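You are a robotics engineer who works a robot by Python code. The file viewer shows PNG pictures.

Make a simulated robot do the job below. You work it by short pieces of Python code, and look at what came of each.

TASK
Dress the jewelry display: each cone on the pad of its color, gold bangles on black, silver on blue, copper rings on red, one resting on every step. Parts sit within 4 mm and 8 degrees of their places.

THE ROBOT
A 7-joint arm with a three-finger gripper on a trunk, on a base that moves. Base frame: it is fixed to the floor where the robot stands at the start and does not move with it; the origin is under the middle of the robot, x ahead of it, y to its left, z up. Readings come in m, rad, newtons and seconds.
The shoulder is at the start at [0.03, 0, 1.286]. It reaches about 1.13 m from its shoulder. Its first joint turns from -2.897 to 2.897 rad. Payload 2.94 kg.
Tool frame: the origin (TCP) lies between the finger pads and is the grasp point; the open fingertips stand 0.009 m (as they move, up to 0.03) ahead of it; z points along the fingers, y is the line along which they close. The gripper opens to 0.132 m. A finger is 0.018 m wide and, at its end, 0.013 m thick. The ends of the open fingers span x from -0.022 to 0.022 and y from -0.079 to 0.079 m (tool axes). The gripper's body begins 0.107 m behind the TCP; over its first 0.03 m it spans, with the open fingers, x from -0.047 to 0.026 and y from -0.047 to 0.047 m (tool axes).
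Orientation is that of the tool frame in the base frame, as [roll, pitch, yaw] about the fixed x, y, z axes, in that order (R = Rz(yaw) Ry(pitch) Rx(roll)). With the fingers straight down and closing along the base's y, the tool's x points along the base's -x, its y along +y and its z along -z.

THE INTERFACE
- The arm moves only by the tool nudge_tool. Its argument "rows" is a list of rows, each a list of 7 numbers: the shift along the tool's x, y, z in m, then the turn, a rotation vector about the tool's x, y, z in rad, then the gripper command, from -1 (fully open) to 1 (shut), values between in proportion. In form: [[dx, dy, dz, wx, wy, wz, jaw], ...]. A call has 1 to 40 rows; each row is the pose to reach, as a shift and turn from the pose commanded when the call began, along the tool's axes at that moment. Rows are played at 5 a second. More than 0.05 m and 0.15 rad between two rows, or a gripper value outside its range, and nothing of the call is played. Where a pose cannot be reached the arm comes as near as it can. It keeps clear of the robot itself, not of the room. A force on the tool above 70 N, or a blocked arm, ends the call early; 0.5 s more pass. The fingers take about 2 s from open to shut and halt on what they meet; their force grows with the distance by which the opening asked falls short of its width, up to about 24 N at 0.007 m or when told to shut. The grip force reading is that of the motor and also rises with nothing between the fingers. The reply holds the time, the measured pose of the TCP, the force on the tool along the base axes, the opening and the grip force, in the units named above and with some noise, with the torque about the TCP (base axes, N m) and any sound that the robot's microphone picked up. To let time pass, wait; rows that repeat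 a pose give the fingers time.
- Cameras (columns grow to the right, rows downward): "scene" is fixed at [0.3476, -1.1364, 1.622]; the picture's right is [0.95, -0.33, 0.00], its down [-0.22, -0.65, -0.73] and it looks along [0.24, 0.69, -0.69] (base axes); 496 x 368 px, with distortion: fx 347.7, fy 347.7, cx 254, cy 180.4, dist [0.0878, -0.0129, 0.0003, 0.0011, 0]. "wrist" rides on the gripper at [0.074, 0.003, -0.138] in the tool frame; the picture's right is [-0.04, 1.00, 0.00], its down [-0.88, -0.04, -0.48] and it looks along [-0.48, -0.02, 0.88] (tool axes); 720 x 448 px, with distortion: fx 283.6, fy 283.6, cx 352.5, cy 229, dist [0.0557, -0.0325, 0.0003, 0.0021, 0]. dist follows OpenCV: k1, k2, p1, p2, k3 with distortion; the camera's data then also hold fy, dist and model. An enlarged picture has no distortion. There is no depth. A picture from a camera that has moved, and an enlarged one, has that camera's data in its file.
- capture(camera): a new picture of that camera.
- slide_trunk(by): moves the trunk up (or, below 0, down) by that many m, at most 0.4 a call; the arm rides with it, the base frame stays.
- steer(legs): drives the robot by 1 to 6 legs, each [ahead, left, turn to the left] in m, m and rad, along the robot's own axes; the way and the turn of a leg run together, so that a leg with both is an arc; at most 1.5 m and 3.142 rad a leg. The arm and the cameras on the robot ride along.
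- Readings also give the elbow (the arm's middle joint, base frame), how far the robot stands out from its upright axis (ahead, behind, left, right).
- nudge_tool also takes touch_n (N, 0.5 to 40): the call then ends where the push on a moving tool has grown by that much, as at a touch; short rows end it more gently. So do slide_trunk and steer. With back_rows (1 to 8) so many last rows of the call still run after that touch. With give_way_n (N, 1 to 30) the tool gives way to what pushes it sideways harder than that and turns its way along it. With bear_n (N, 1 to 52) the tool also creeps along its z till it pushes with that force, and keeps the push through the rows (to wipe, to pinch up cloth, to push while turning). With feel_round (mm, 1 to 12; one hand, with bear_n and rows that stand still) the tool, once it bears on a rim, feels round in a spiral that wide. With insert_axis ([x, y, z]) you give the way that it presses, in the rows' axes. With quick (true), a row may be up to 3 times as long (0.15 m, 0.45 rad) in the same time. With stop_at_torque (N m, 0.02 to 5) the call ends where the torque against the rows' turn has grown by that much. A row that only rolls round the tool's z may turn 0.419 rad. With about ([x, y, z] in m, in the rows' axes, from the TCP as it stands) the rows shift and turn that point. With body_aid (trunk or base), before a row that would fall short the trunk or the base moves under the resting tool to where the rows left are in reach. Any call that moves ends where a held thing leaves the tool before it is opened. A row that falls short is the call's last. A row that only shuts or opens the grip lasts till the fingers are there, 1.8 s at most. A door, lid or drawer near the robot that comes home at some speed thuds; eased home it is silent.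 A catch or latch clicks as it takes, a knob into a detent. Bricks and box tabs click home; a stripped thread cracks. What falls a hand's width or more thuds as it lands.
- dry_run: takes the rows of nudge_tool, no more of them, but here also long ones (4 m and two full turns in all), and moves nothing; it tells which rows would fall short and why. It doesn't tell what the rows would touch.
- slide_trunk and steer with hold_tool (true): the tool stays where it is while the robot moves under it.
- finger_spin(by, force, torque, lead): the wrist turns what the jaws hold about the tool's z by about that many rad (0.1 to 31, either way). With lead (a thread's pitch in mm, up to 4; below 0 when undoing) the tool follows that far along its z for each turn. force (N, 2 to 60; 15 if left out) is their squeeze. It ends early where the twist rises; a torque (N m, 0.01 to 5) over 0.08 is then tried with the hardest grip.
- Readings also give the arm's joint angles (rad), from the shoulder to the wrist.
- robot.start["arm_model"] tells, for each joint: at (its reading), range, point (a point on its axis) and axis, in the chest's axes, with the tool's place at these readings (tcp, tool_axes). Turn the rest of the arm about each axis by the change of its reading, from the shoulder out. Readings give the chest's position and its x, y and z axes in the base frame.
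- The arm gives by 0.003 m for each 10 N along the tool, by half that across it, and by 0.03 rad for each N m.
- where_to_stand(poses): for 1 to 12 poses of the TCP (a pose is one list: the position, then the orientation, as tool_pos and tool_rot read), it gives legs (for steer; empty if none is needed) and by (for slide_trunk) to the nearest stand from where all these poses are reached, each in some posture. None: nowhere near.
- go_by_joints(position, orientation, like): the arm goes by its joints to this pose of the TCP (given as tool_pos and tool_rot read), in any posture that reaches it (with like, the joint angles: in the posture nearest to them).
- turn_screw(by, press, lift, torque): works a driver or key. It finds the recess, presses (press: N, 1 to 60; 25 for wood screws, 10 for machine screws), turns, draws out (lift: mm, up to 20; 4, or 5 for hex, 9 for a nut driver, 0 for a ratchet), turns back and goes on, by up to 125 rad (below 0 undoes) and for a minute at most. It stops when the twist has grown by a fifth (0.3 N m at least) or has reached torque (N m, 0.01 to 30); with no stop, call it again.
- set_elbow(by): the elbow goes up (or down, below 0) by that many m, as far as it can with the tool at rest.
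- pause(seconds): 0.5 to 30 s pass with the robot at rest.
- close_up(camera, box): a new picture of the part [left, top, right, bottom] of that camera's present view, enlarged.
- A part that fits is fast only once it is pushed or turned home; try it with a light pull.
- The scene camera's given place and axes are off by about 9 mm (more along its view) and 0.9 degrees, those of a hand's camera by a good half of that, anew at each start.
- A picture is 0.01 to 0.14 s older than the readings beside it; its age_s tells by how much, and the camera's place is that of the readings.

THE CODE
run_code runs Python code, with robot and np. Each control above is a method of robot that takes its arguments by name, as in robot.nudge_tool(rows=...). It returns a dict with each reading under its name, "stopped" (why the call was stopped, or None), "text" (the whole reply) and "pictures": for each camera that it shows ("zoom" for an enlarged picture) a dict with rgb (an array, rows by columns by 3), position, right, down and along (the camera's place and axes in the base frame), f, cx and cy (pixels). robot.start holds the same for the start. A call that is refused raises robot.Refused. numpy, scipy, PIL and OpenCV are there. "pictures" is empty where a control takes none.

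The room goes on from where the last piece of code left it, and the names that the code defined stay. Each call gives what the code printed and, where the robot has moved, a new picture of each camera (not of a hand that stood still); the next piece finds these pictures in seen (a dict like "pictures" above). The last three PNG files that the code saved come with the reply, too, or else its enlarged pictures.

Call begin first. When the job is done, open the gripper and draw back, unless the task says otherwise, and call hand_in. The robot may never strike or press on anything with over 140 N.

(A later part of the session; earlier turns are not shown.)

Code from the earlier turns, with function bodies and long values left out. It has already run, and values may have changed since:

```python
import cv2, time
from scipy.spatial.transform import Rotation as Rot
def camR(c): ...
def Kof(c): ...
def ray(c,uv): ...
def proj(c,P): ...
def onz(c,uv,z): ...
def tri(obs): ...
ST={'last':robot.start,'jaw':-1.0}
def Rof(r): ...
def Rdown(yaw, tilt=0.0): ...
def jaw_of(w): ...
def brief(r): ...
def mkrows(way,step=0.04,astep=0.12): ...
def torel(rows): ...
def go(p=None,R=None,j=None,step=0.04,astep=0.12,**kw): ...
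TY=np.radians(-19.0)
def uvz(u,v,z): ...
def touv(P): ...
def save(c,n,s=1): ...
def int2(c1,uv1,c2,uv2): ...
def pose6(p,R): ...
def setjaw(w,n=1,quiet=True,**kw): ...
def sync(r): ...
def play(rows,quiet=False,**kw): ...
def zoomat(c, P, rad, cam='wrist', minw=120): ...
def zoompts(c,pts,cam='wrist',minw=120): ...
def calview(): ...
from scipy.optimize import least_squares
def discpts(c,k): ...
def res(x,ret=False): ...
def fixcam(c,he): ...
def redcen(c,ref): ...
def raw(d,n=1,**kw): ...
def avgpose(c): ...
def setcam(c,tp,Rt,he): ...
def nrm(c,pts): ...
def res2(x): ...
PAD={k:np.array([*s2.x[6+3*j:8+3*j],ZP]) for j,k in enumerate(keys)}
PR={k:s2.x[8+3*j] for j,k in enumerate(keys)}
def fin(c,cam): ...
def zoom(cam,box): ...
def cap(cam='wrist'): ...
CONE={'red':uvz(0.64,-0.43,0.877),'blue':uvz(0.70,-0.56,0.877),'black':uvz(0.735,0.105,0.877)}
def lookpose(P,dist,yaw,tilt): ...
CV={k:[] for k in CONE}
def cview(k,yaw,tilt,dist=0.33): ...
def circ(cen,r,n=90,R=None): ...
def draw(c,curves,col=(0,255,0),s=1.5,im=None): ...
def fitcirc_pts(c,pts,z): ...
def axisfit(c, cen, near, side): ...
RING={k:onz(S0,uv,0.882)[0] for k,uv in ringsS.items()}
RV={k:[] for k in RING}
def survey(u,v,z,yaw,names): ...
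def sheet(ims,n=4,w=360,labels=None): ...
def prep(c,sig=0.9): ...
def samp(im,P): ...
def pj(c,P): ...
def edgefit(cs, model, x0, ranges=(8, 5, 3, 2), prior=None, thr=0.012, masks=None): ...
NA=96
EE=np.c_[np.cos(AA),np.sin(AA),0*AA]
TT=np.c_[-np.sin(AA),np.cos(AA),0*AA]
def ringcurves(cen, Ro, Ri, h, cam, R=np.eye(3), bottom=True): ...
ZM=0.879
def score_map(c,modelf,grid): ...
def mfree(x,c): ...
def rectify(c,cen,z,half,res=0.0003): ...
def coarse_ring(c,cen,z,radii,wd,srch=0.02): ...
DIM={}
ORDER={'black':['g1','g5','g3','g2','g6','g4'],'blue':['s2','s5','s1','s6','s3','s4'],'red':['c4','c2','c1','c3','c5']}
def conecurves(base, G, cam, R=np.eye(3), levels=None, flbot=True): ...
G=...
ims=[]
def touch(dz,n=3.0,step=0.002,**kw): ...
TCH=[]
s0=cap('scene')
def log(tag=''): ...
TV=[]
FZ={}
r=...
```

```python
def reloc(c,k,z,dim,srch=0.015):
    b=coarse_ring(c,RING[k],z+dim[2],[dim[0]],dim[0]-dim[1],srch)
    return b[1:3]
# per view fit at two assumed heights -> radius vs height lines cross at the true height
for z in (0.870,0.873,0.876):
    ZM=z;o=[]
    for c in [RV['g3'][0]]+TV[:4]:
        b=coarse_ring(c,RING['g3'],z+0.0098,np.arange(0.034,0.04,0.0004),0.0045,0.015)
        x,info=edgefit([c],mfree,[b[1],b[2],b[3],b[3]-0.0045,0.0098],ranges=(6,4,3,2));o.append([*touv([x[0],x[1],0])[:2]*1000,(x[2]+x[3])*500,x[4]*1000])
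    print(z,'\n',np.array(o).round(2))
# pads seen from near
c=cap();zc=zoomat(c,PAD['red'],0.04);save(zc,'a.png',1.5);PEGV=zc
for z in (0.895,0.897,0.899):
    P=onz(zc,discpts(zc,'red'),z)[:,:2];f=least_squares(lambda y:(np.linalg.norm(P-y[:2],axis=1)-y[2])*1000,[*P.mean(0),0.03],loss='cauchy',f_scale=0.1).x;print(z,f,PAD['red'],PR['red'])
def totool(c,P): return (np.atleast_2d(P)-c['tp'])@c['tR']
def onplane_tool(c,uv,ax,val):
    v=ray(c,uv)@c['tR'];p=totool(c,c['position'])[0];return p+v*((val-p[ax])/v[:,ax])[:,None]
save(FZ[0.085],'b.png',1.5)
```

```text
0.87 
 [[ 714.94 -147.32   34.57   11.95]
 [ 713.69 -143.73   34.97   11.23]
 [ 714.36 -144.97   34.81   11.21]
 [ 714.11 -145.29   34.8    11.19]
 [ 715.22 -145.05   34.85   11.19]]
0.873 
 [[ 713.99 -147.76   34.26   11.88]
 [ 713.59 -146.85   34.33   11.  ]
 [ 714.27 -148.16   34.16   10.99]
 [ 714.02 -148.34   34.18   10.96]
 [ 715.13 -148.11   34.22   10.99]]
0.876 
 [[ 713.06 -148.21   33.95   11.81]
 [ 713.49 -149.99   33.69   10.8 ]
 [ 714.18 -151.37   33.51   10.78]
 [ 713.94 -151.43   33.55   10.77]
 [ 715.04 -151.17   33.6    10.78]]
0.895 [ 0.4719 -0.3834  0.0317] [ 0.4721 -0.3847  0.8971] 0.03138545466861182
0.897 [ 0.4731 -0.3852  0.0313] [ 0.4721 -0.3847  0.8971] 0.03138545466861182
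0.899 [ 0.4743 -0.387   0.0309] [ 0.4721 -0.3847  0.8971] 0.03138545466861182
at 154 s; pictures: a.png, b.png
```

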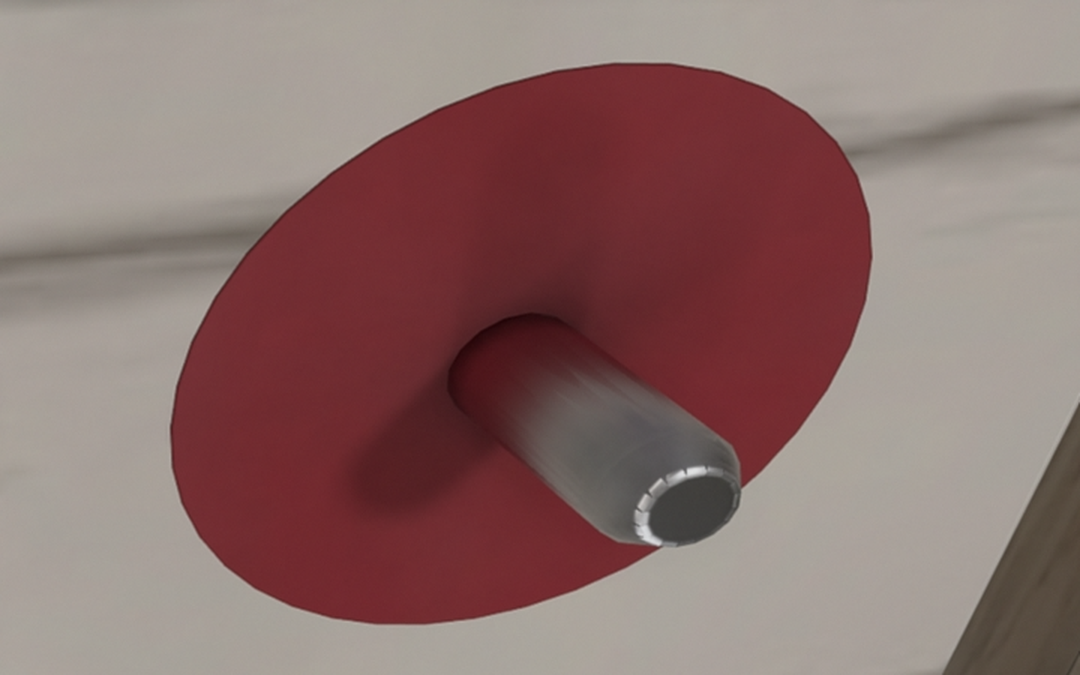

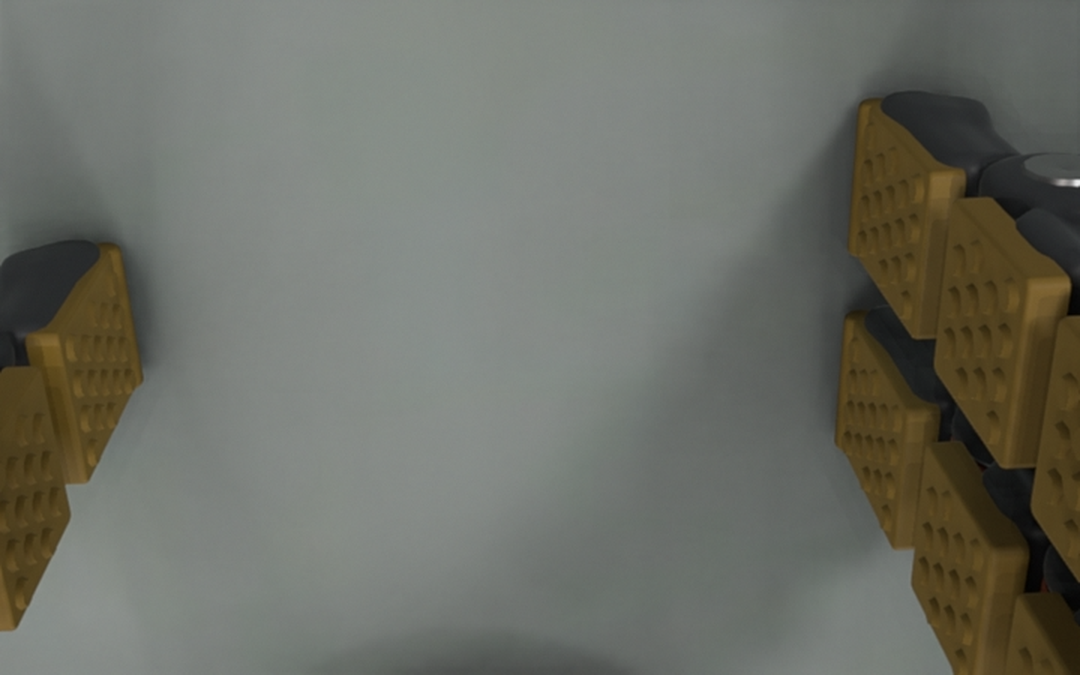

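```python
ZM=0.8725;ZP=0.8967
for k in PAD: PAD[k][2]=ZP
print(onplane_tool(FZ[0.085],np.array([(120,245),(143,380),(860,102),(850,250),(847,315),(836,441)])/1.5,2,0.0255)*1000)
for k in RING:
    c=RV[k][0];d=c['position'];sc=(d[2]-ZM)/(d[2]-0.879);p=d+(RING[k]-d)*sc
    x,info=edgefit([c],mfree,[p[0],p[1],*(DIM[k]*sc)],ranges=(2,2))
    DIM[k]=x[2:];RING[k]=np.array([x[0],x[1],ZM])
for k in CONE:
    c=CV[k][0];d=c['position'];sc=(d[2]-ZM)/(d[2]-0.879);p=d+(CONE[k]-d)*sc
    m=lambda x,c:conecurves(np.array([x[0],x[1],ZM]),[*x[2:7],*G[k][5:]],c['position'])
    x,info=edgefit([c],m,[*p[:2],*(np.array(G[k][:5])*sc)],ranges=(2,2))
    G[k][:5]=x[2:7];CONE[k]=np.array([x[0],x[1],ZM]);print(k,touv(CONE[k]),(x[2:]*1000).round(2),info)
    for i,n in enumerate(ORDER[k]): print('   ',n,touv(RING[n]),(DIM[n]*1000).round(2),'tier',round((x[4]-i*x[5])*1000,2))
def axisz(c,uv,cen):
    v=ray(c,uv)[0];p=c['position'];t=((cen[:2]-p[:2])@v[:2])/(v[:2]@v[:2]);return (p+v*t)[2]-cen[2]
print('red tip',axisz(CV['red'][0],(528/1.5,562/1.5),CONE['red']))
print('peg top',axisz(PEGV,(690/1.5,508/1.5),np.array([0.473,-0.385,ZP])))
print(np.linalg.norm(onz(PEGV,np.array([(447,378),(530,313),(480,330)])/1.5,ZP)[:,:2]-[0.473,-0.385],axis=1))
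for k,uv in (('blue',(548,625)),('black',(665,581))): print(k,'tip<=',axisz(CV[k][0],np.array(uv)/1.5,CONE[k]))
```

```text
[[  7.885  -42.9456  25.5   ]
 [-10.0212 -43.037   25.5   ]
 [ 20.837   42.9691  25.5   ]
 [  2.9201  43.1258  25.5   ]
 [ -5.552   43.3683  25.5   ]
 [-23.1065  43.2147  25.5   ]]
red [ 0.6431 -0.4374  0.8725] [25.58  6.19 17.6   2.53 22.09] {'med': 0.26329069537191974, 'inl': 0.824, 'n': 618}
    c4 [ 0.8681 -0.2033  0.8725] [22.47 18.57  7.81] tier 17.6
    c2 [0.8362 0.1375 0.8725] [19.99 16.04  7.64] tier 15.07
    c1 [0.5785 0.1939 0.8725] [17.44 13.48  7.96] tier 12.53
    c3 [ 0.8081 -0.2215  0.8725] [14.97 11.02  7.79] tier 10.0
    c5 [ 0.8251 -0.6157  0.8725] [12.5   8.43  7.6 ] tier 7.46
blue [ 0.7011 -0.5629  0.8725] [45.23  6.04 37.21  3.02 22.12] {'med': 0.286902434341879, 'inl': 0.8569277108433735, 'n': 663}
    s2 [ 0.8346 -0.2958  0.8725] [43.04 38.28  8.07] tier 37.21
    s5 [ 0.5528 -0.4445  0.8725] [39.74 34.9   9.87] tier 34.18
    s1 [ 0.8278 -0.0944  0.8725] [37.   32.2   8.22] tier 31.16
    s6 [ 0.8288 -0.5395  0.8725] [33.9  29.1   8.03] tier 28.14
    s3 [ 0.7054 -0.3472  0.8725] [30.4  26.59  9.77] tier 25.12
    s4 [ 0.7297 -0.4484  0.8725] [27.36 23.49  9.48] tier 22.09
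black [0.7156 0.1148 0.8725] [45.2   6.12 37.29  3.06 22.03] {'med': 0.2637853515681272, 'inl': 0.8556231003039514, 'n': 634}
    g1 [0.5503 0.1027 0.8725] [42.63 37.92 10.04] tier 37.29
    g5 [ 0.8395 -0.4124  0.8725] [39.65 35.03  9.81] tier 34.23
    g3 [ 0.7141 -0.1477  0.8725] [36.18 32.43 11.95] tier 31.17
    g2 [ 0.7038 -0.0419  0.8725] [33.23 29.49 11.56] tier 28.11
    g6 [ 0.5739 -0.5601  0.8725] [30.73 25.95  9.92] tier 25.05
    g4 [0.8534 0.0159 0.8725] [27.76 23.14  9.79] tier 21.99
red tip 0.12873336486281772
peg top 0.022818049258362616
[0.0057 0.0057 0.0058]
blue tip<= 0.15841847057813463
black tip<= 0.15710388653952934
at 154 s; pictures: none, as the robot has not moved
```

```python
G={'red':[0.02555,0.0061,0.01758,0.00253,0.02205,5,0.013],'blue':[0.0452,0.0061,0.03722,0.00303,0.02205,6,0.014],'black':[0.0452,0.0061,0.03722,0.00303,0.02205,6,0.014]}
for k in ORDER:
    for i,n in enumerate(ORDER[k]):
        t=G[k][2]-i*G[k][3]
        DIM[n]=np.array([t+0.0049,t+0.001,0.0078]) if k=='red' else np.array([t+0.0056,t+0.0009,0.0099])
TIPW=[0.0,0.025,0.04,0.055,0.07,0.085,0.098,0.115,0.132];TIPZ=[0.0285,0.0295,0.0294,0.0289,0.0277,0.0256,0.0225,0.017,0.009]
def tipz(w): return float(np.interp(w,TIPW,TIPZ))
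r=go(uvz(0.70,-0.245,1.08),step=0.03,quiet=True)
r=go(uvz(0.63,-0.3,1.08),Rdown(TY),jaw_of(0.06),quiet=True)
r=robot.slide_trunk(by=-0.1,hold_tool=True);sync(r);print(r['text'])
p=touv(CONE['red']);r=go(uvz(p[0],p[1],1.05),Rdown(TY));print(touv(ST['p']),r['joint angles'],r['elbow'])
```

```text
t: 160.8
tool_pos: [0.4968, -0.492, 1.0816]
tool_rot: [-3.139, 0.002, 2.814]
ft_force: [0.1, -0.1, -0.6]
wrist_torque: [0.01, -0.02, 0.01]
grip_width: 0.0597
finger_force: 0.0
joint angles: [0.232, 0.091, 0.227, 1.977, 0.0, 0.841, -0.236]
elbow: [0.2067, -0.3091, 1.592]
trunk travel left (down, up): [-0.233, 0.307]
robot x, y, heading: [0.0687, -0.2279, -0.334]
stands out: [0.548, 0.293, 0.27, 0.27]
chest position: [0.074, -0.2295, 1.171]
chest axes: [[0.945, -0.3271, -0.0036], [0.3271, 0.945, -0.0002], [0.0034, -0.001, 1.0]]
t 162.8 pos [0.466, -0.62, 1.0501] rot [3.138, -0.005, 2.802] F [-0.2, -0.6, 0.7] T [0.02, -0.01, 0.0] w 0.0597 ff 0.2 stop None
[ 0.6425 -0.4345  1.0501] [0.476, 0.239, 0.241, 1.829, 0.005, 0.833, -0.475] [0.2317, -0.3799, 1.5666]
at 163 s; pictures: scene, wrist
```

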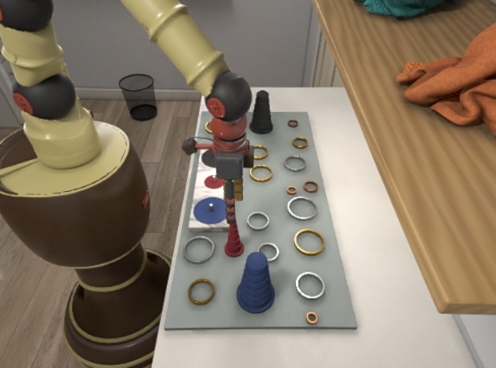

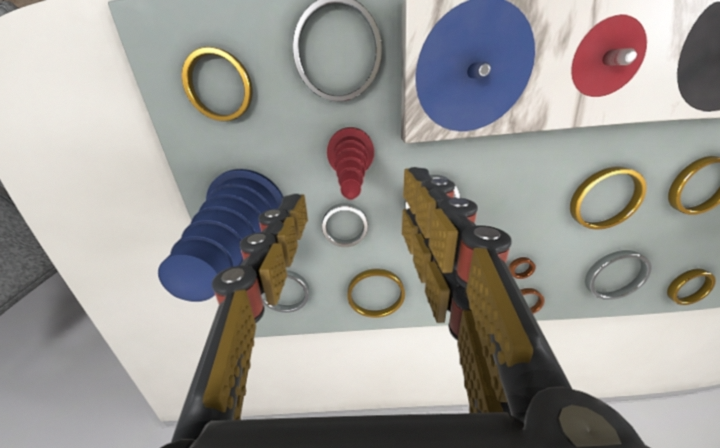

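```python
def fmask(c,w=None,grow=0.001):
    w=ST['last']['grip_width'] if w is None else w;t=tipz(w);H,W=c['rgb'].shape[:2];m=np.zeros((H,W),np.uint8)
    import itertools
    for xs,sg in (((-0.0095,0.0095),-1),((-0.0225,0.0225),1)):
        for ys,zs in (((0,0.013),(t-0.022,t)),((0,0.02),(t-0.08,t-0.018))):
            P=np.array([[x+np.sign(x)*grow,sg*(w/2+y+(grow if y else -grow)),z] for x,y,z in itertools.product(xs,ys,zs)])
            q=pj(c,c['tp']+P@c['tR'].T);cv2.fillConvexPoly(m,cv2.convexHull(np.clip(q,-5000,5000).astype(np.int32)),1)
    return m>0
def settle(t=0.5): sync(robot.pause(seconds=t))
def fitcone(c,k,base,tilt=False,levels=None,ranges=(10,6,4,2,2),zsig=0.002,rv0=(0,0)):
    def m(x,c):
        R=Rot.from_rotvec([x[3],x[4],0]).as_matrix() if tilt else np.eye(3)
        return conecurves(x[:3],G[k],c['position'],R,levels)
    x0=np.r_[base,rv0] if tilt else np.array(base,float)
    # coarse search
    g=[x0+np.r_[a,b,np.zeros(len(x0)-2)] for a in np.arange(-4,4.1,0.8)*1e-3 for b in np.arange(-4,4.1,0.8)*1e-3]
    x1=g[int(score_map(c,m,g).argmax())]
    x,info=edgefit([c],m,x1,ranges=(4,3,2,2),prior=lambda y:np.array([(y[2]-base[2])/zsig]))
    P,T,v=m(x,c);c['vis']=draw(c,[P[v]],s=1)
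    return x,info
def conezoom(k,base,top=None,full=None):
    c=full or cap();rr=G[k][0]+0.008;top=top or 0.15
    pts=np.vstack([circ(base,rr,12),circ(base+[0,0,top],G[k][2]*0.7,12)])
    z=zoompts(c,pts);z['mask']=fmask(z);return z
def locate_cone(k,base,**kw):
    settle();z=conezoom(k,base);x,info=fitcone(z,k,base,**kw);return x,info,z
def level(yaw=None):
    # set the tool vertical without shifting it
    if yaw is None:
        x=-ST['R'][:,0];yaw=np.arctan2(x[1],x[0])
    return Rdown(yaw)
def shift(d,step=0.02,R=None,**kw):
    return go(ST['p']+np.array(d,float),R,step=step,quiet=True,**kw)
def approach_cone(k,tier,w,stages):
    zt=ZM+G[k][1]+tier*G[k][4]+0.002+tipz(2*(G[k][2]-tier*G[k][3]))
    setjaw(w,2)
    for dz in stages:
        x,info,z=locate_cone(k,CONE[k]);d=x[:3]-z['tp'];CONE[k][:2]=x[:2]
        need=d[2]+(zt-ZM)
        print('cone-tcp',(touv(d)*1000).round(1),'zfit',round(x[2],4),info)
        shift([d[0],d[1],need+dz],R=level())
    x,info,z=locate_cone(k,CONE[k]);d=x[:3]-z['tp'];print('final',(touv(d)*1000).round(1),round(x[2],4),info)
    return z
z=approach_cone('red',2,0.05,[0.075,0.035]);save(z['vis'],'a.png');brief(ST['last'])
```

```text
cone-tcp [   1.1   -2.2 -177.3] zfit 0.8736 {'med': 0.4501160511535338, 'inl': 0.8821428571428571, 'n': 556}
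cone-tcp [  -0.5   -0.5 -155.4] zfit 0.8727 {'med': 0.48632616613026786, 'inl': 0.841726618705036, 'n': 551}
final [   1.6    0.9 -114.6] 0.873 {'med': 0.2570276147688133, 'inl': 0.9342806394316163, 'n': 560}
t 167.4 pos [0.4647, -0.6242, 0.9878] rot [3.141, 0.0, 2.802] F [0.4, -0.6, -0.1] T [-0.02, 0.0, 0.03] w 0.0497 ff 0.2 stop None
at 167 s; pictures: scene, wrist, a.png
```

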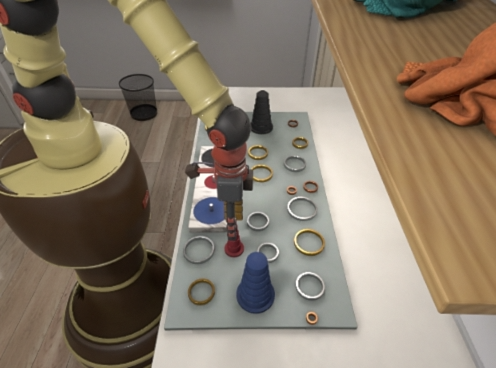

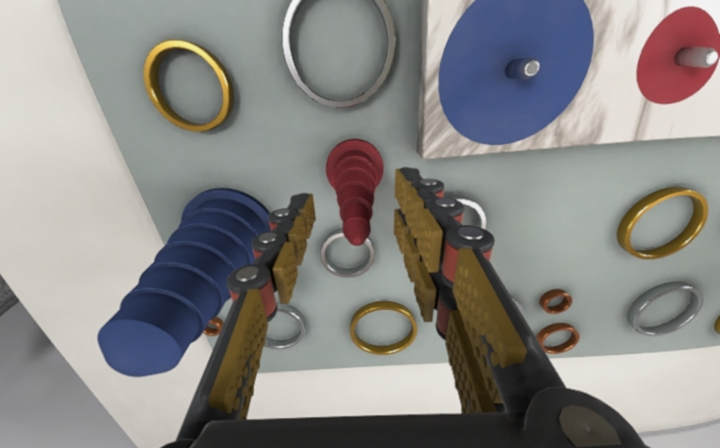

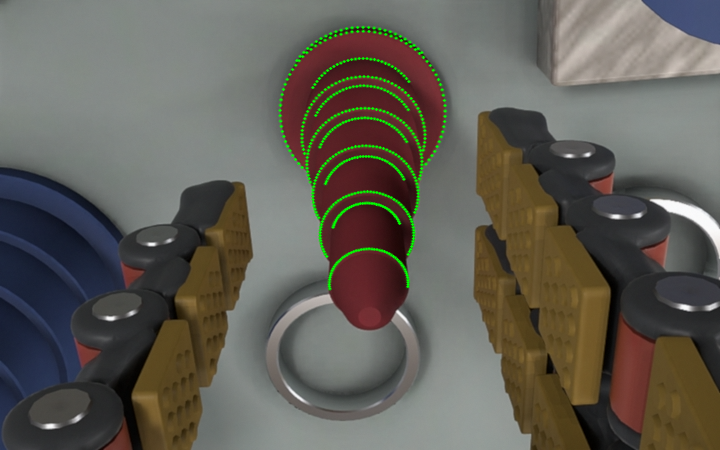

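```python
z=approach_cone('red',2,0.04,[0.0,0.0])
r=setjaw(0.029,2);brief(r)
r=setjaw(0.016,3);brief(r)
x,info,z=locate_cone('red',CONE['red'],tilt=True);print(touv(x[:3]-z['tp'])*1000,x[3:],info)
r=shift([0,0,0.02],step=0.005);brief(r)
x,info,z=locate_cone('red',x[:3]+ST['p']-z['tp'],tilt=True);print(touv(x[:3]-z['tp'])*1000,x[3:],info)
save(z['vis'],'a.png');print(ST['last']['mean force'])
```

```text
cone-tcp [   2.7   -0.3 -115.5] zfit 0.8736 {'med': 0.26585403011216663, 'inl': 0.908289241622575, 'n': 566}
cone-tcp [ -1.2  -0.4 -82.2] zfit 0.8736 {'med': 0.26627909355763235, 'inl': 0.8972972972972973, 'n': 554}
final [  0.3   0.9 -81.8] 0.8732 {'med': 0.27474831526876287, 'inl': 0.9132007233273056, 'n': 551}
t 172.9 pos [0.4657, -0.6234, 0.9555] rot [3.141, 0.007, 2.803] F [-0.2, -0.5, 0.0] T [0.02, 0.01, -0.01] w 0.0287 ff 0.0 stop None
t 174.3 pos [0.4657, -0.6236, 0.9547] rot [-3.141, 0.005, 2.803] F [0.7, 1.4, 0.4] T [0.03, -0.05, 0.02] w 0.0243 ff 23.1 stop None
[  0.005    0.1403 -79.4615] [-0.0038 -0.0049] {'med': 0.2559028236012129, 'inl': 0.9236276849642004, 'n': 417}
t 176.2 pos [0.4642, -0.6247, 0.9737] rot [-3.141, 0.005, 2.803] F [-0.4, -0.9, -1.0] T [0.02, 0.02, -0.01] w 0.0243 ff 23.2 stop None
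[  0.007    0.1543 -79.6411] [-0.0034 -0.0042] {'med': 0.2591633590594576, 'inl': 0.9301204819277108, 'n': 415}
[0.15, -0.47, -0.2]
at 177 s; pictures: scene, wrist, a.png
```

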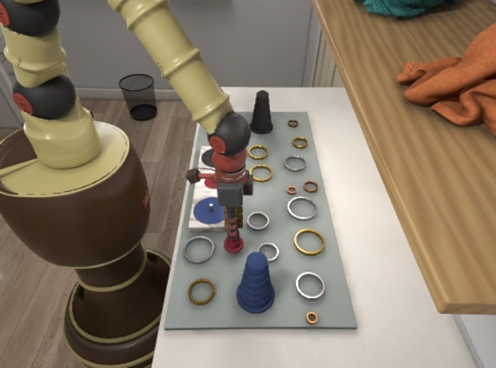

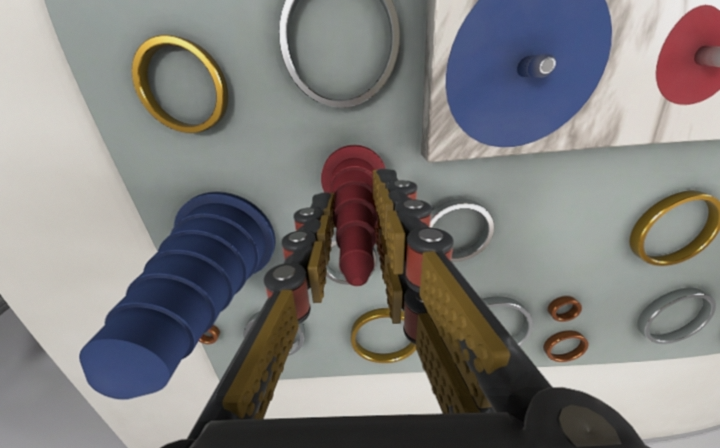

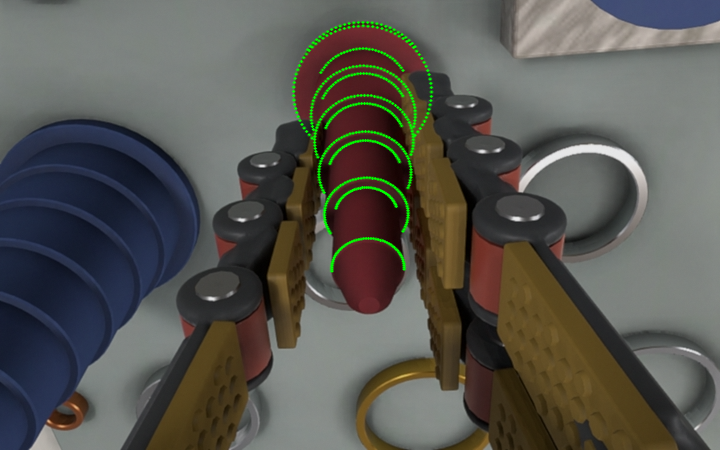

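```python
HELD={}
def setheld(z,x,R=None):
    HELD['b']=totool(z,x[:3])[0];HELD['R']=z['tR'].T@Rot.from_rotvec([x[3],x[4],0]).as_matrix()
setheld(z,x);print(HELD['b'])
def heldmask(c,k,grow=0.0012):
    b=c['tp']+c['tR']@HELD['b'];R=c['tR']@HELD['R'];g=G[k];m=np.zeros(c['rgb'].shape[:2],np.uint8)
    for (r0,z0,r1,z1) in ((g[0],0,g[0],g[1]),(g[2],0,g[2]-g[3]*(g[5]-2),0.15)):
        P=np.vstack([circ(b+R[:,2]*z0,r0+grow,48,R),circ(b+R[:,2]*z1,r1+grow,48,R)])
        cv2.fillConvexPoly(m,cv2.convexHull(pj(c,P).astype(np.int32)),1)
    return m>0
def padoffset(k):
    settle();c=cap();b=c['tp']+c['tR']@HELD['b']
    z=zoompts(c,np.vstack([circ(PAD[k],PR[k]+0.008,12),circ(b,G[k][0]+0.004,12),circ(b+[0,0,0.06],0.02,12)]))
    z['mask']=fmask(z)
    xc,ic=fitcone(z,k,b,tilt=True,rv0=Rot.from_matrix(z['tR']@HELD['R']).as_rotvec()[:2],zsig=0.001);setheld(z,xc)
    z['mask']=z['mask']|heldmask(z,k)
    m=lambda x,c:(x[:3]+EE*PR[k],TT,np.ones(NA,bool))
    x,info=edgefit([z],m,PAD[k],ranges=(16,8,4,2),prior=lambda y:np.array([(y[2]-ZP)/0.001]),thr=0.06)
    z['vis']=draw(z,[m(x,z)[0]],(255,255,0),1,z['vis'])
    d=x-xc[:3];print('pad-base',(touv(d)*1000).round(2),'padz',round(x[2],4),'tilt',xc[3:].round(4),round(ic['inl'],2),info)
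    return d,xc,z
def cone_to_pad(k):
    hb=-(ST['R']@HELD['b'])[2]
    zt=ZP+0.05+hb
    shift([0,0,zt-ST['p'][2]],step=0.015)
    R=Rdown(TY);p=PAD[k]-R@HELD['b'];p[2]=zt
    go(p,R,step=0.025,quiet=True)
    d,xc,z=padoffset(k)
    Rc=Rot.from_rotvec([-xc[3],-xc[4],0]).as_matrix();Rn=Rc@ST['R']
    shift(d+[0,0,0.029]-(Rn-ST['R'])@HELD['b'],R=Rn,step=0.01)
    return padoffset(k)
d,xc,z=cone_to_pad('red');save(z['vis'],'a.png',1.5)
s0=cap('scene');save(zoompts(s0,[PAD['red']+[0,0,0.12],PAD['red']-[0,0,0.03]],'scene'),'b.png',1.5)
```

```text
[0.0003 0.0002 0.0796]
pad-base [  3.15   2.51 -51.96] padz 0.8969 tilt [-0.0003  0.0003] 0.87 {'med': 0.030174282333538333, 'inl': 1.0, 'n': 48}
pad-base [ -1.7    0.33 -28.25] padz 0.8966 tilt [-0.0002  0.0023] 0.92 {'med': 0.025578590407275267, 'inl': 1.0, 'n': 51}
at 183 s; pictures: scene, wrist, a.png, b.png
```

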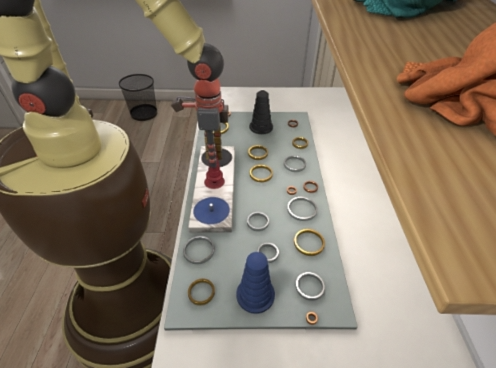

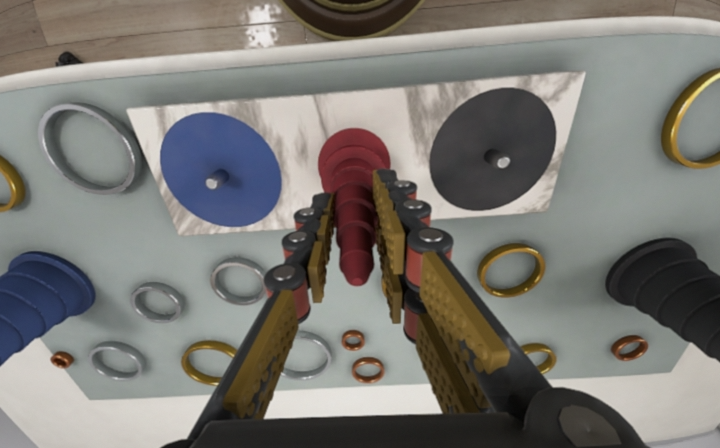

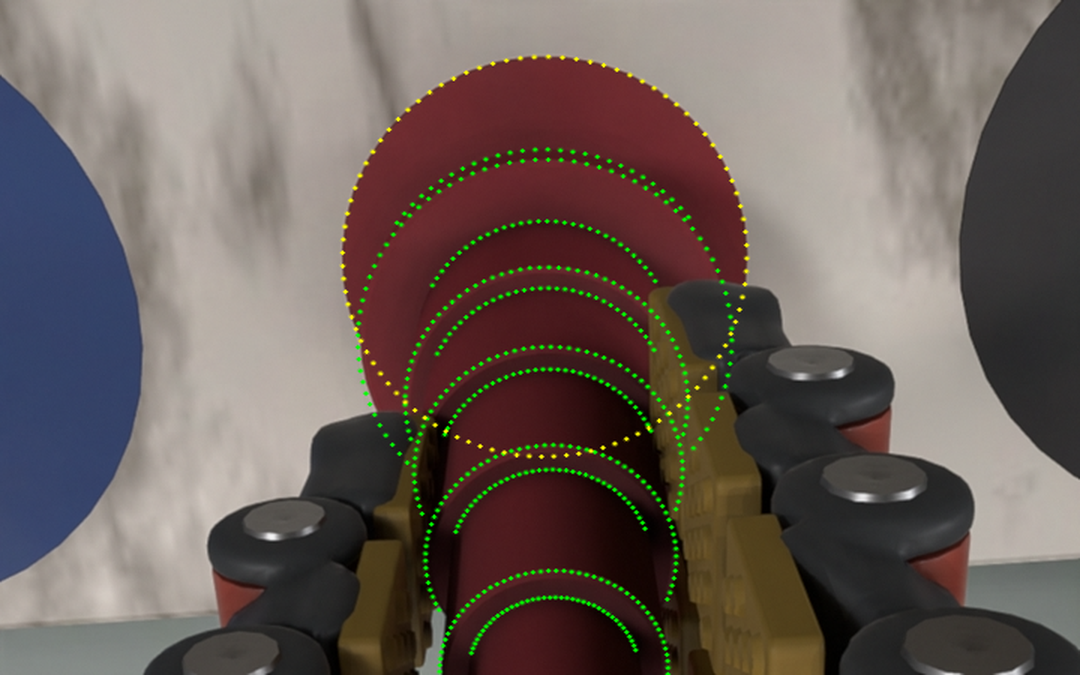

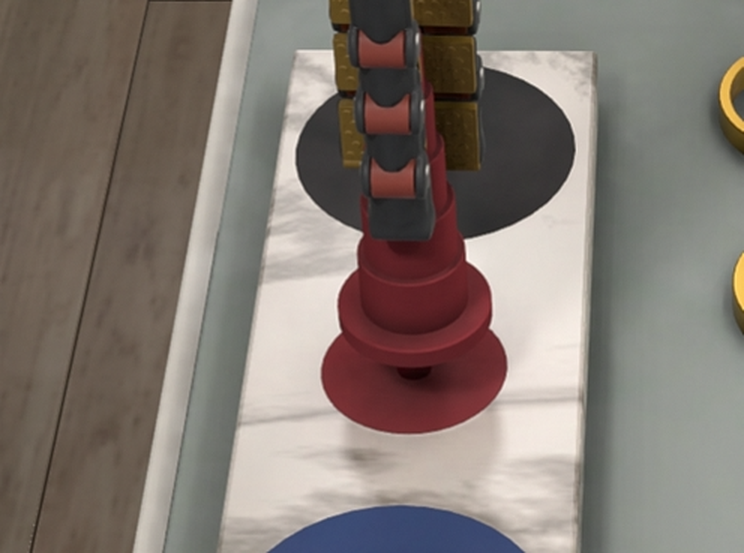

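```python
def fine_pad(k,h=0.0255,tol=0.0006,n=5):
    for i in range(n):
        d,xc,z=padoffset(k)
        if np.hypot(d[0],d[1])<tol and abs(d[2]+h)<0.0025: break
        raw([d[0]*0.75,d[1]*0.75,(d[2]+h)*0.8],2)
    return d,xc,z
d,xc,z=fine_pad('red')
r=touch(-0.012,3,step=0.0015);brief(r)
d,xc,z=padoffset('red');print(ST['last']['mean force'],ST['last']['wrist_torque']);save(z['vis'],'a.png')
```

```text
pad-base [ -1.63   0.33 -28.38] padz 0.8965 tilt [-0.0003  0.0025] 0.89 {'med': 0.028982358551979337, 'inl': 1.0, 'n': 51}
pad-base [ -0.38  -0.7  -25.97] padz 0.8963 tilt [0.0001 0.0023] 0.86 {'med': 0.0992341873904803, 'inl': 1.0, 'n': 51}
pad-base [ -0.4   -0.46 -25.65] padz 0.897 tilt [0.0009 0.0015] 0.87 {'med': 0.03517334470208994, 'inl': 1.0, 'n': 51}
pad-base [  0.52  -0.24 -25.14] padz 0.8971 tilt [0.0001 0.0004] 0.9 {'med': 0.1956475586725085, 'inl': 1.0, 'n': 50}
t 188.7 pos [0.4738, -0.3862, 0.9884] rot [-3.14, -0.006, 2.812] F [-0.5, -0.4, -0.5] T [-0.03, 0.08, 0.01] w 0.0243 ff 23.4 stop None
pad-base [ -0.04  -0.46 -13.5 ] padz 0.8967 tilt [0.0001 0.0034] 0.87 {'med': 0.017695709205660895, 'inl': 1.0, 'n': 52}
[-0.35, -0.17, -0.98] [-0.03, 0.06, 0.03]
at 189 s; pictures: scene, wrist, a.png
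```

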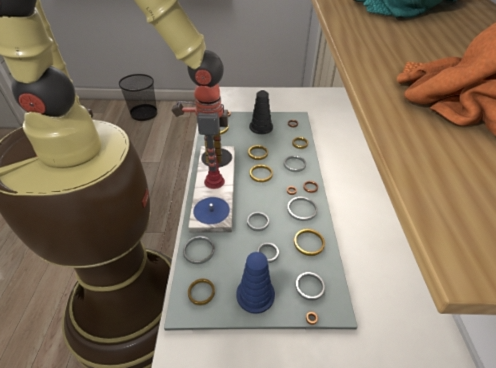

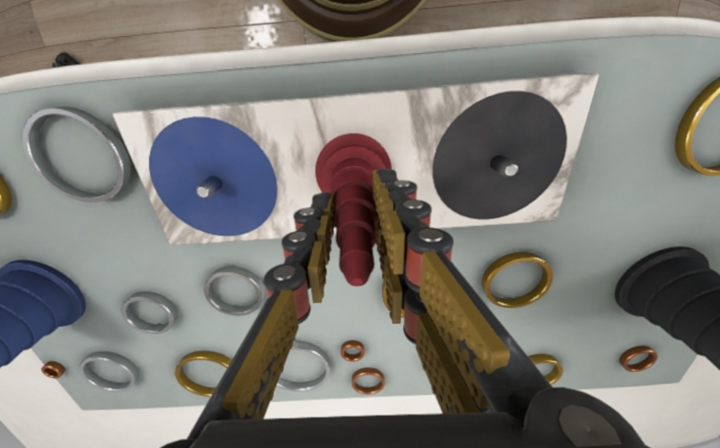

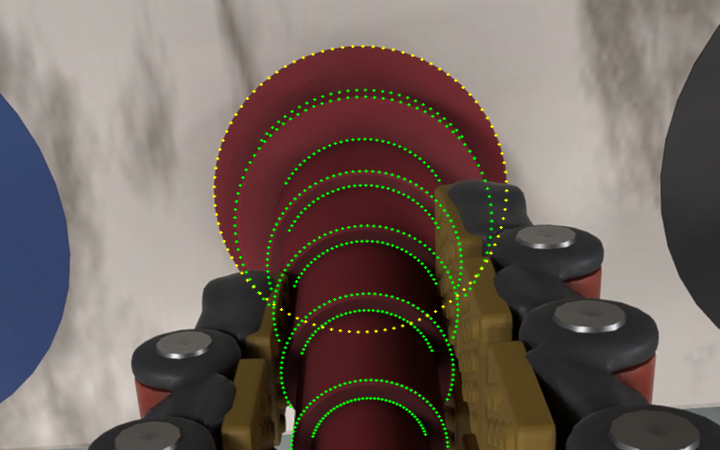

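```python
r=touch(-0.018,6,step=0.0015);print(r['text'])
d,xc,z=padoffset('red');print(ST['last']['mean force'],ST['last']['wrist_torque']);save(z['vis'],'a.png')
```

```text
t: 191.5
tool_pos: [0.4737, -0.3837, 0.9787]
tool_rot: [-3.137, -0.006, 2.81]
ft_force: [-1.1, -2.5, -0.8]
wrist_torque: [-0.14, 0.09, -0.02]
grip_width: 0.0243
finger_force: 23.4
joint angles: [0.037, 0.052, 0.414, 2.129, -0.009, 0.55, -0.033]
elbow: [0.2383, -0.2939, 1.5786]
joints allow a turn about the tool's z of: [2.967, -2.967]
trunk travel left (down, up): [-0.239, 0.301]
robot x, y, heading: [0.0687, -0.2279, -0.334]
stands out: [0.486, 0.293, 0.27, 0.27]
chest position: [0.0741, -0.2295, 1.1736]
chest axes: [[0.945, -0.3271, -0.0034], [0.3271, 0.945, -0.0005], [0.0033, -0.0007, 1.0]]
stopped in row 9: the force on the tool changed by as much as was asked; the commanded pose now lies on the row's line, as far along as the tool got
pad-base [ 0.43 -0.62 -4.  ] padz 0.8967 tilt [-0.0021  0.0053] 0.87 {'med': 0.05429276986971949, 'inl': 1.0, 'n': 48}
[-0.74, -1.67, -0.7] [-0.1, 0.08, 0.01]
at 192 s; pictures: scene, wrist, a.png
```

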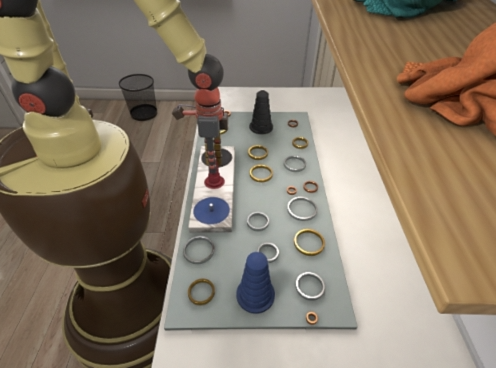

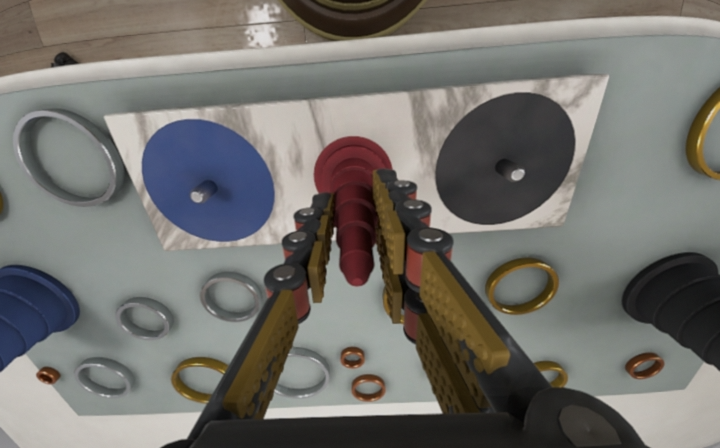

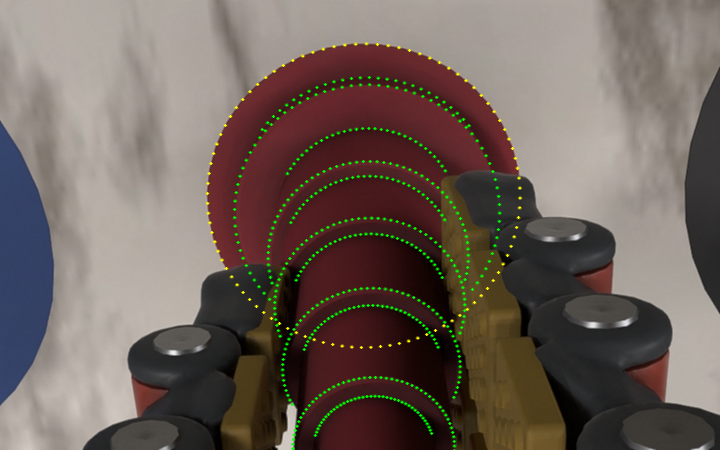

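```python
raw(uvz(0,-0.0007,0),2);r=touch(-0.008,7,step=0.001);brief(r)
d,xc,z=padoffset('red');print(ST['last']['mean force'],ST['last']['wrist_torque']);save(z['vis'],'a.png')
s0=cap('scene');save(zoompts(s0,[PAD['red']+[0,0,0.08],PAD['red']-[0,0,0.03]],'scene'),'b.png',1.5)
```

```text
t 194.1 pos [0.4721, -0.3842, 0.9775] rot [3.142, -0.005, 2.81] F [-0.8, 0.3, 1.3] T [0.0, -0.05, 0.04] w 0.0243 ff 23.4 stop stopped in row 6: the force on the tool changed by as much as was asked; the commanded pose now lies on the row's line, as far along as the tool got
pad-base [-0.02 -0.39 -3.23] padz 0.8964 tilt [-0.0008 -0.0044] 0.86 {'med': 0.20780482950991858, 'inl': 1.0, 'n': 48}
[0.4, 0.35, 1.46] [0.02, -0.05, 0.0]
at 195 s; pictures: scene, wrist, a.png, b.png
```

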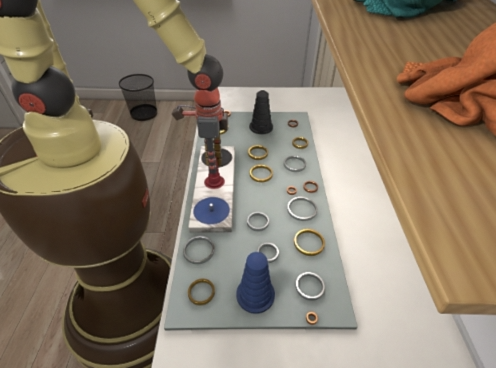

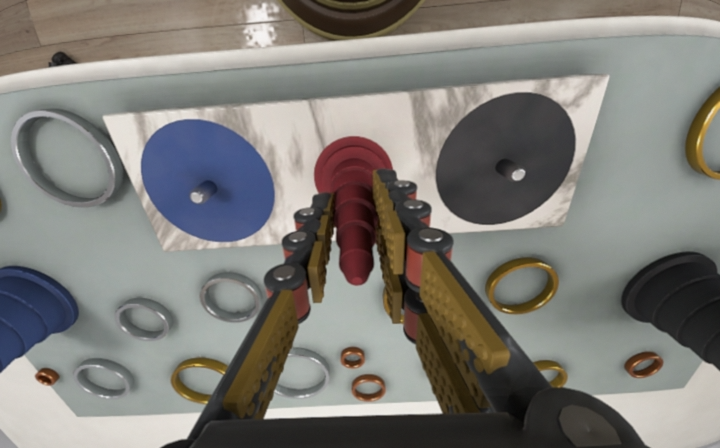

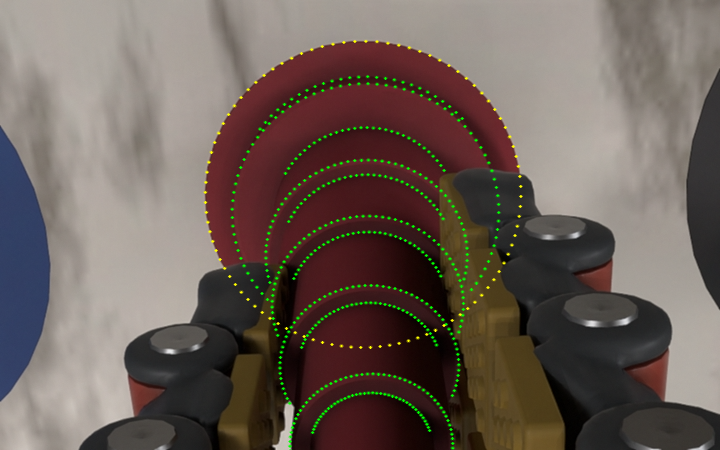

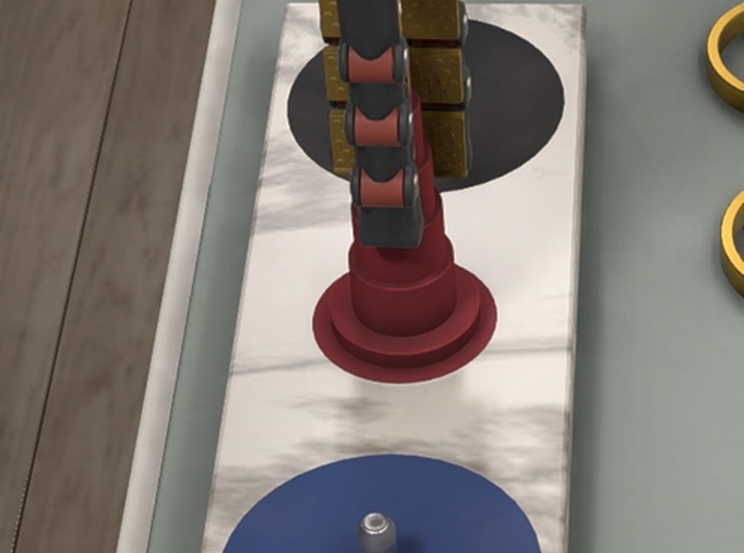

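```python
r=touch(-0.008,14,step=0.001);brief(r)
settle();print(ST['last']['mean force'])
if ST['last']['mean force'][2]>2: raw((0,0,0.0003*ST['last']['mean force'][2]),2)
r=setjaw(0.05,3);brief(r)
base=PAD['red'].copy()
x,info,z=locate_cone('red',base,tilt=True,zsig=0.01);print(touv(x[:3]),x[3:],info,touv(PAD['red']));save(z['vis'],'a.png')
z['mask']=fmask(z);m=lambda x,c:(x[:3]+EE*PR['red'],TT,np.ones(NA,bool))
print(touv(edgefit([z],m,PAD['red'],ranges=(8,4,2),thr=0.12)[0]))
r=shift([0,0,0.11],step=0.02);brief(r)
s0=cap('scene');save(zoompts(s0,[PAD['red']+[0,0,0.04],PAD['red']-[0,0,0.03]],'scene'),'b.png',2)
```

```text
t 196.8 pos [0.4722, -0.3844, 0.9775] rot [3.142, -0.006, 2.81] F [-0.5, 0.4, 1.2] T [0.01, -0.03, 0.0] w 0.0243 ff 23.6 stop stopped in row 8: the force on the tool changed by as much as was asked; the commanded pose now lies on the row's line, as far along as the tool got
[-1.13, 1.09, 1.96]
t 198.6 pos [0.4736, -0.3854, 0.978] rot [-3.141, 0.001, 2.813] F [0.2, 0.0, 0.4] T [-0.01, 0.04, 0.0] w 0.0505 ff 0.0 stop None
[ 0.5723 -0.2099  0.8983] [-0.002  -0.0031] {'med': 0.25601554238001545, 'inl': 0.9185840707964602, 'n': 562} [ 0.5716 -0.21    0.8967]
[ 0.5719 -0.21    0.8962]
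t 200.8 pos [0.4747, -0.3849, 1.0867] rot [-3.141, 0.003, 2.813] F [0.9, 0.0, -0.2] T [-0.02, 0.0, 0.02] w 0.0505 ff 0.0 stop None
at 201 s; pictures: scene, wrist, a.png, b.png
```

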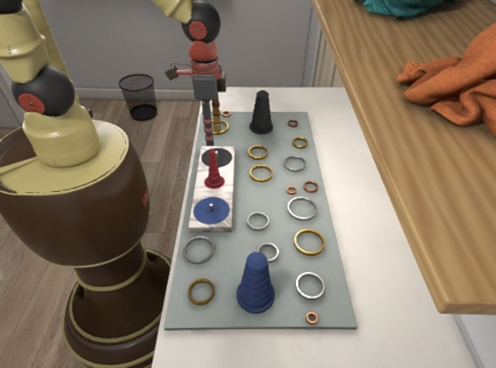

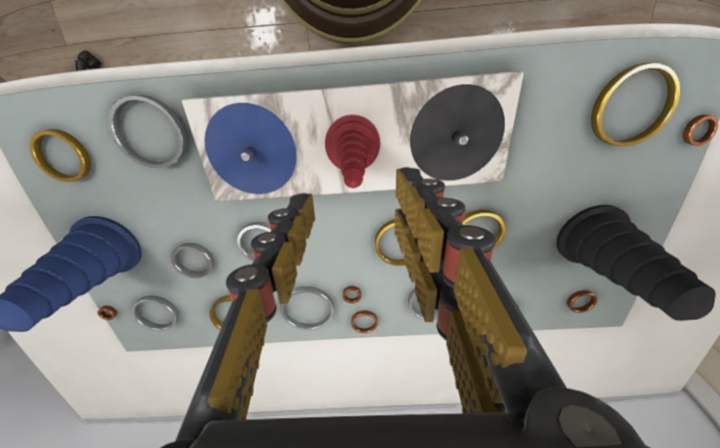

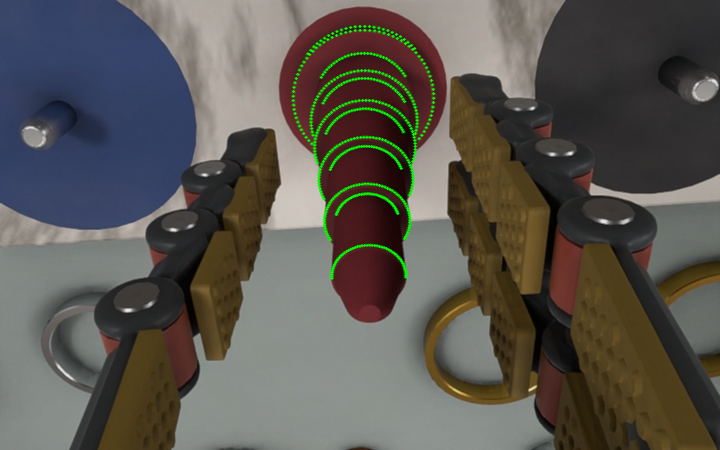

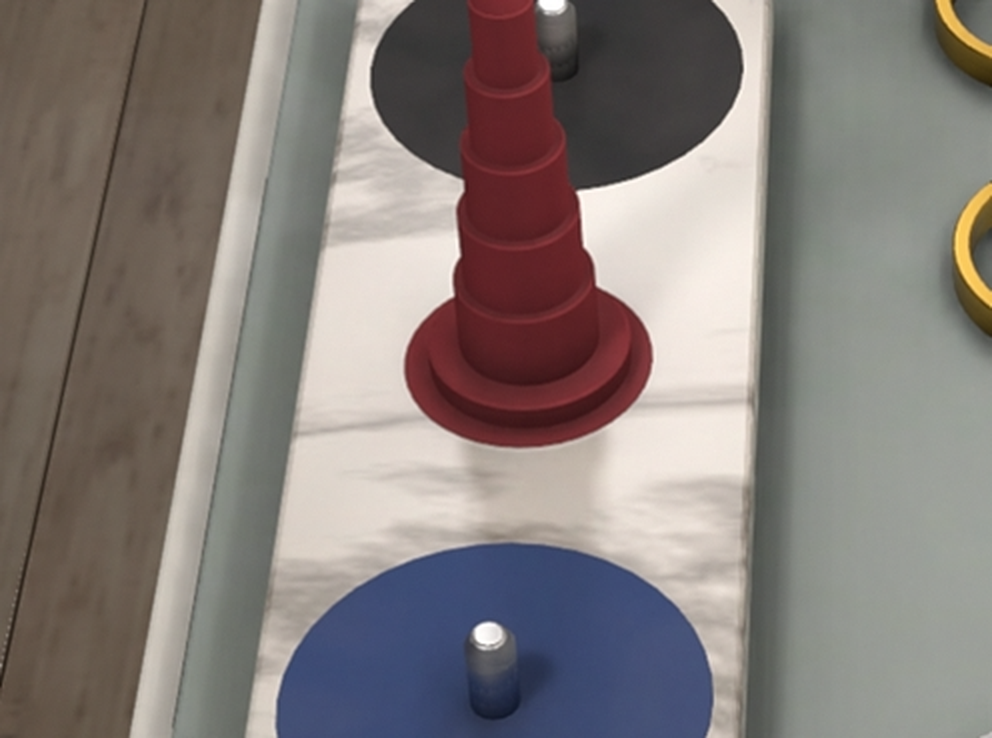

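```python
CONE['red']=PAD['red'].copy()
p=touv(CONE['blue']);r=go(uvz(p[0],p[1],1.075),Rdown(TY),jaw_of(0.085),step=0.03);print(touv(ST['p']),r['joint angles'],r['elbow'])
z=approach_cone('blue',3,0.085,[0.075,0.03,0.0]);save(z['vis'],'a.png');brief(ST['last'])
```

```text
t 204.6 pos [0.4775, -0.7628, 1.075] rot [3.141, -0.003, 2.805] F [-0.4, 1.0, 0.2] T [-0.03, 0.0, 0.07] w 0.0852 ff 0.0 stop None
[ 0.6998 -0.5658  1.075 ] [0.613, 0.456, 0.204, 1.464, -0.002, 1.016, -0.609] [0.2538, -0.4557, 1.5282]
cone-tcp [   1.1    2.9 -201.7] zfit 0.8733 {'med': 0.2687796705855001, 'inl': 0.924, 'n': 497}
cone-tcp [   1.2   -1.1 -178.2] zfit 0.8747 {'med': 0.25364709491772985, 'inl': 0.9114173228346457, 'n': 506}
cone-tcp [   0.    -0.9 -134.6] zfit 0.873 {'med': 0.2607483840735675, 'inl': 0.904296875, 'n': 511}
final [  -1.6    0.5 -103.3] 0.8733 {'med': 0.2523624693043702, 'inl': 0.9145631067961165, 'n': 514}
t 210.4 pos [0.4817, -0.7614, 0.9765] rot [-3.141, 0.003, 2.804] F [1.0, -0.2, 0.0] T [0.03, 0.0, -0.02] w 0.0855 ff 0.1 stop None
at 210 s; pictures: scene, wrist, a.png
```

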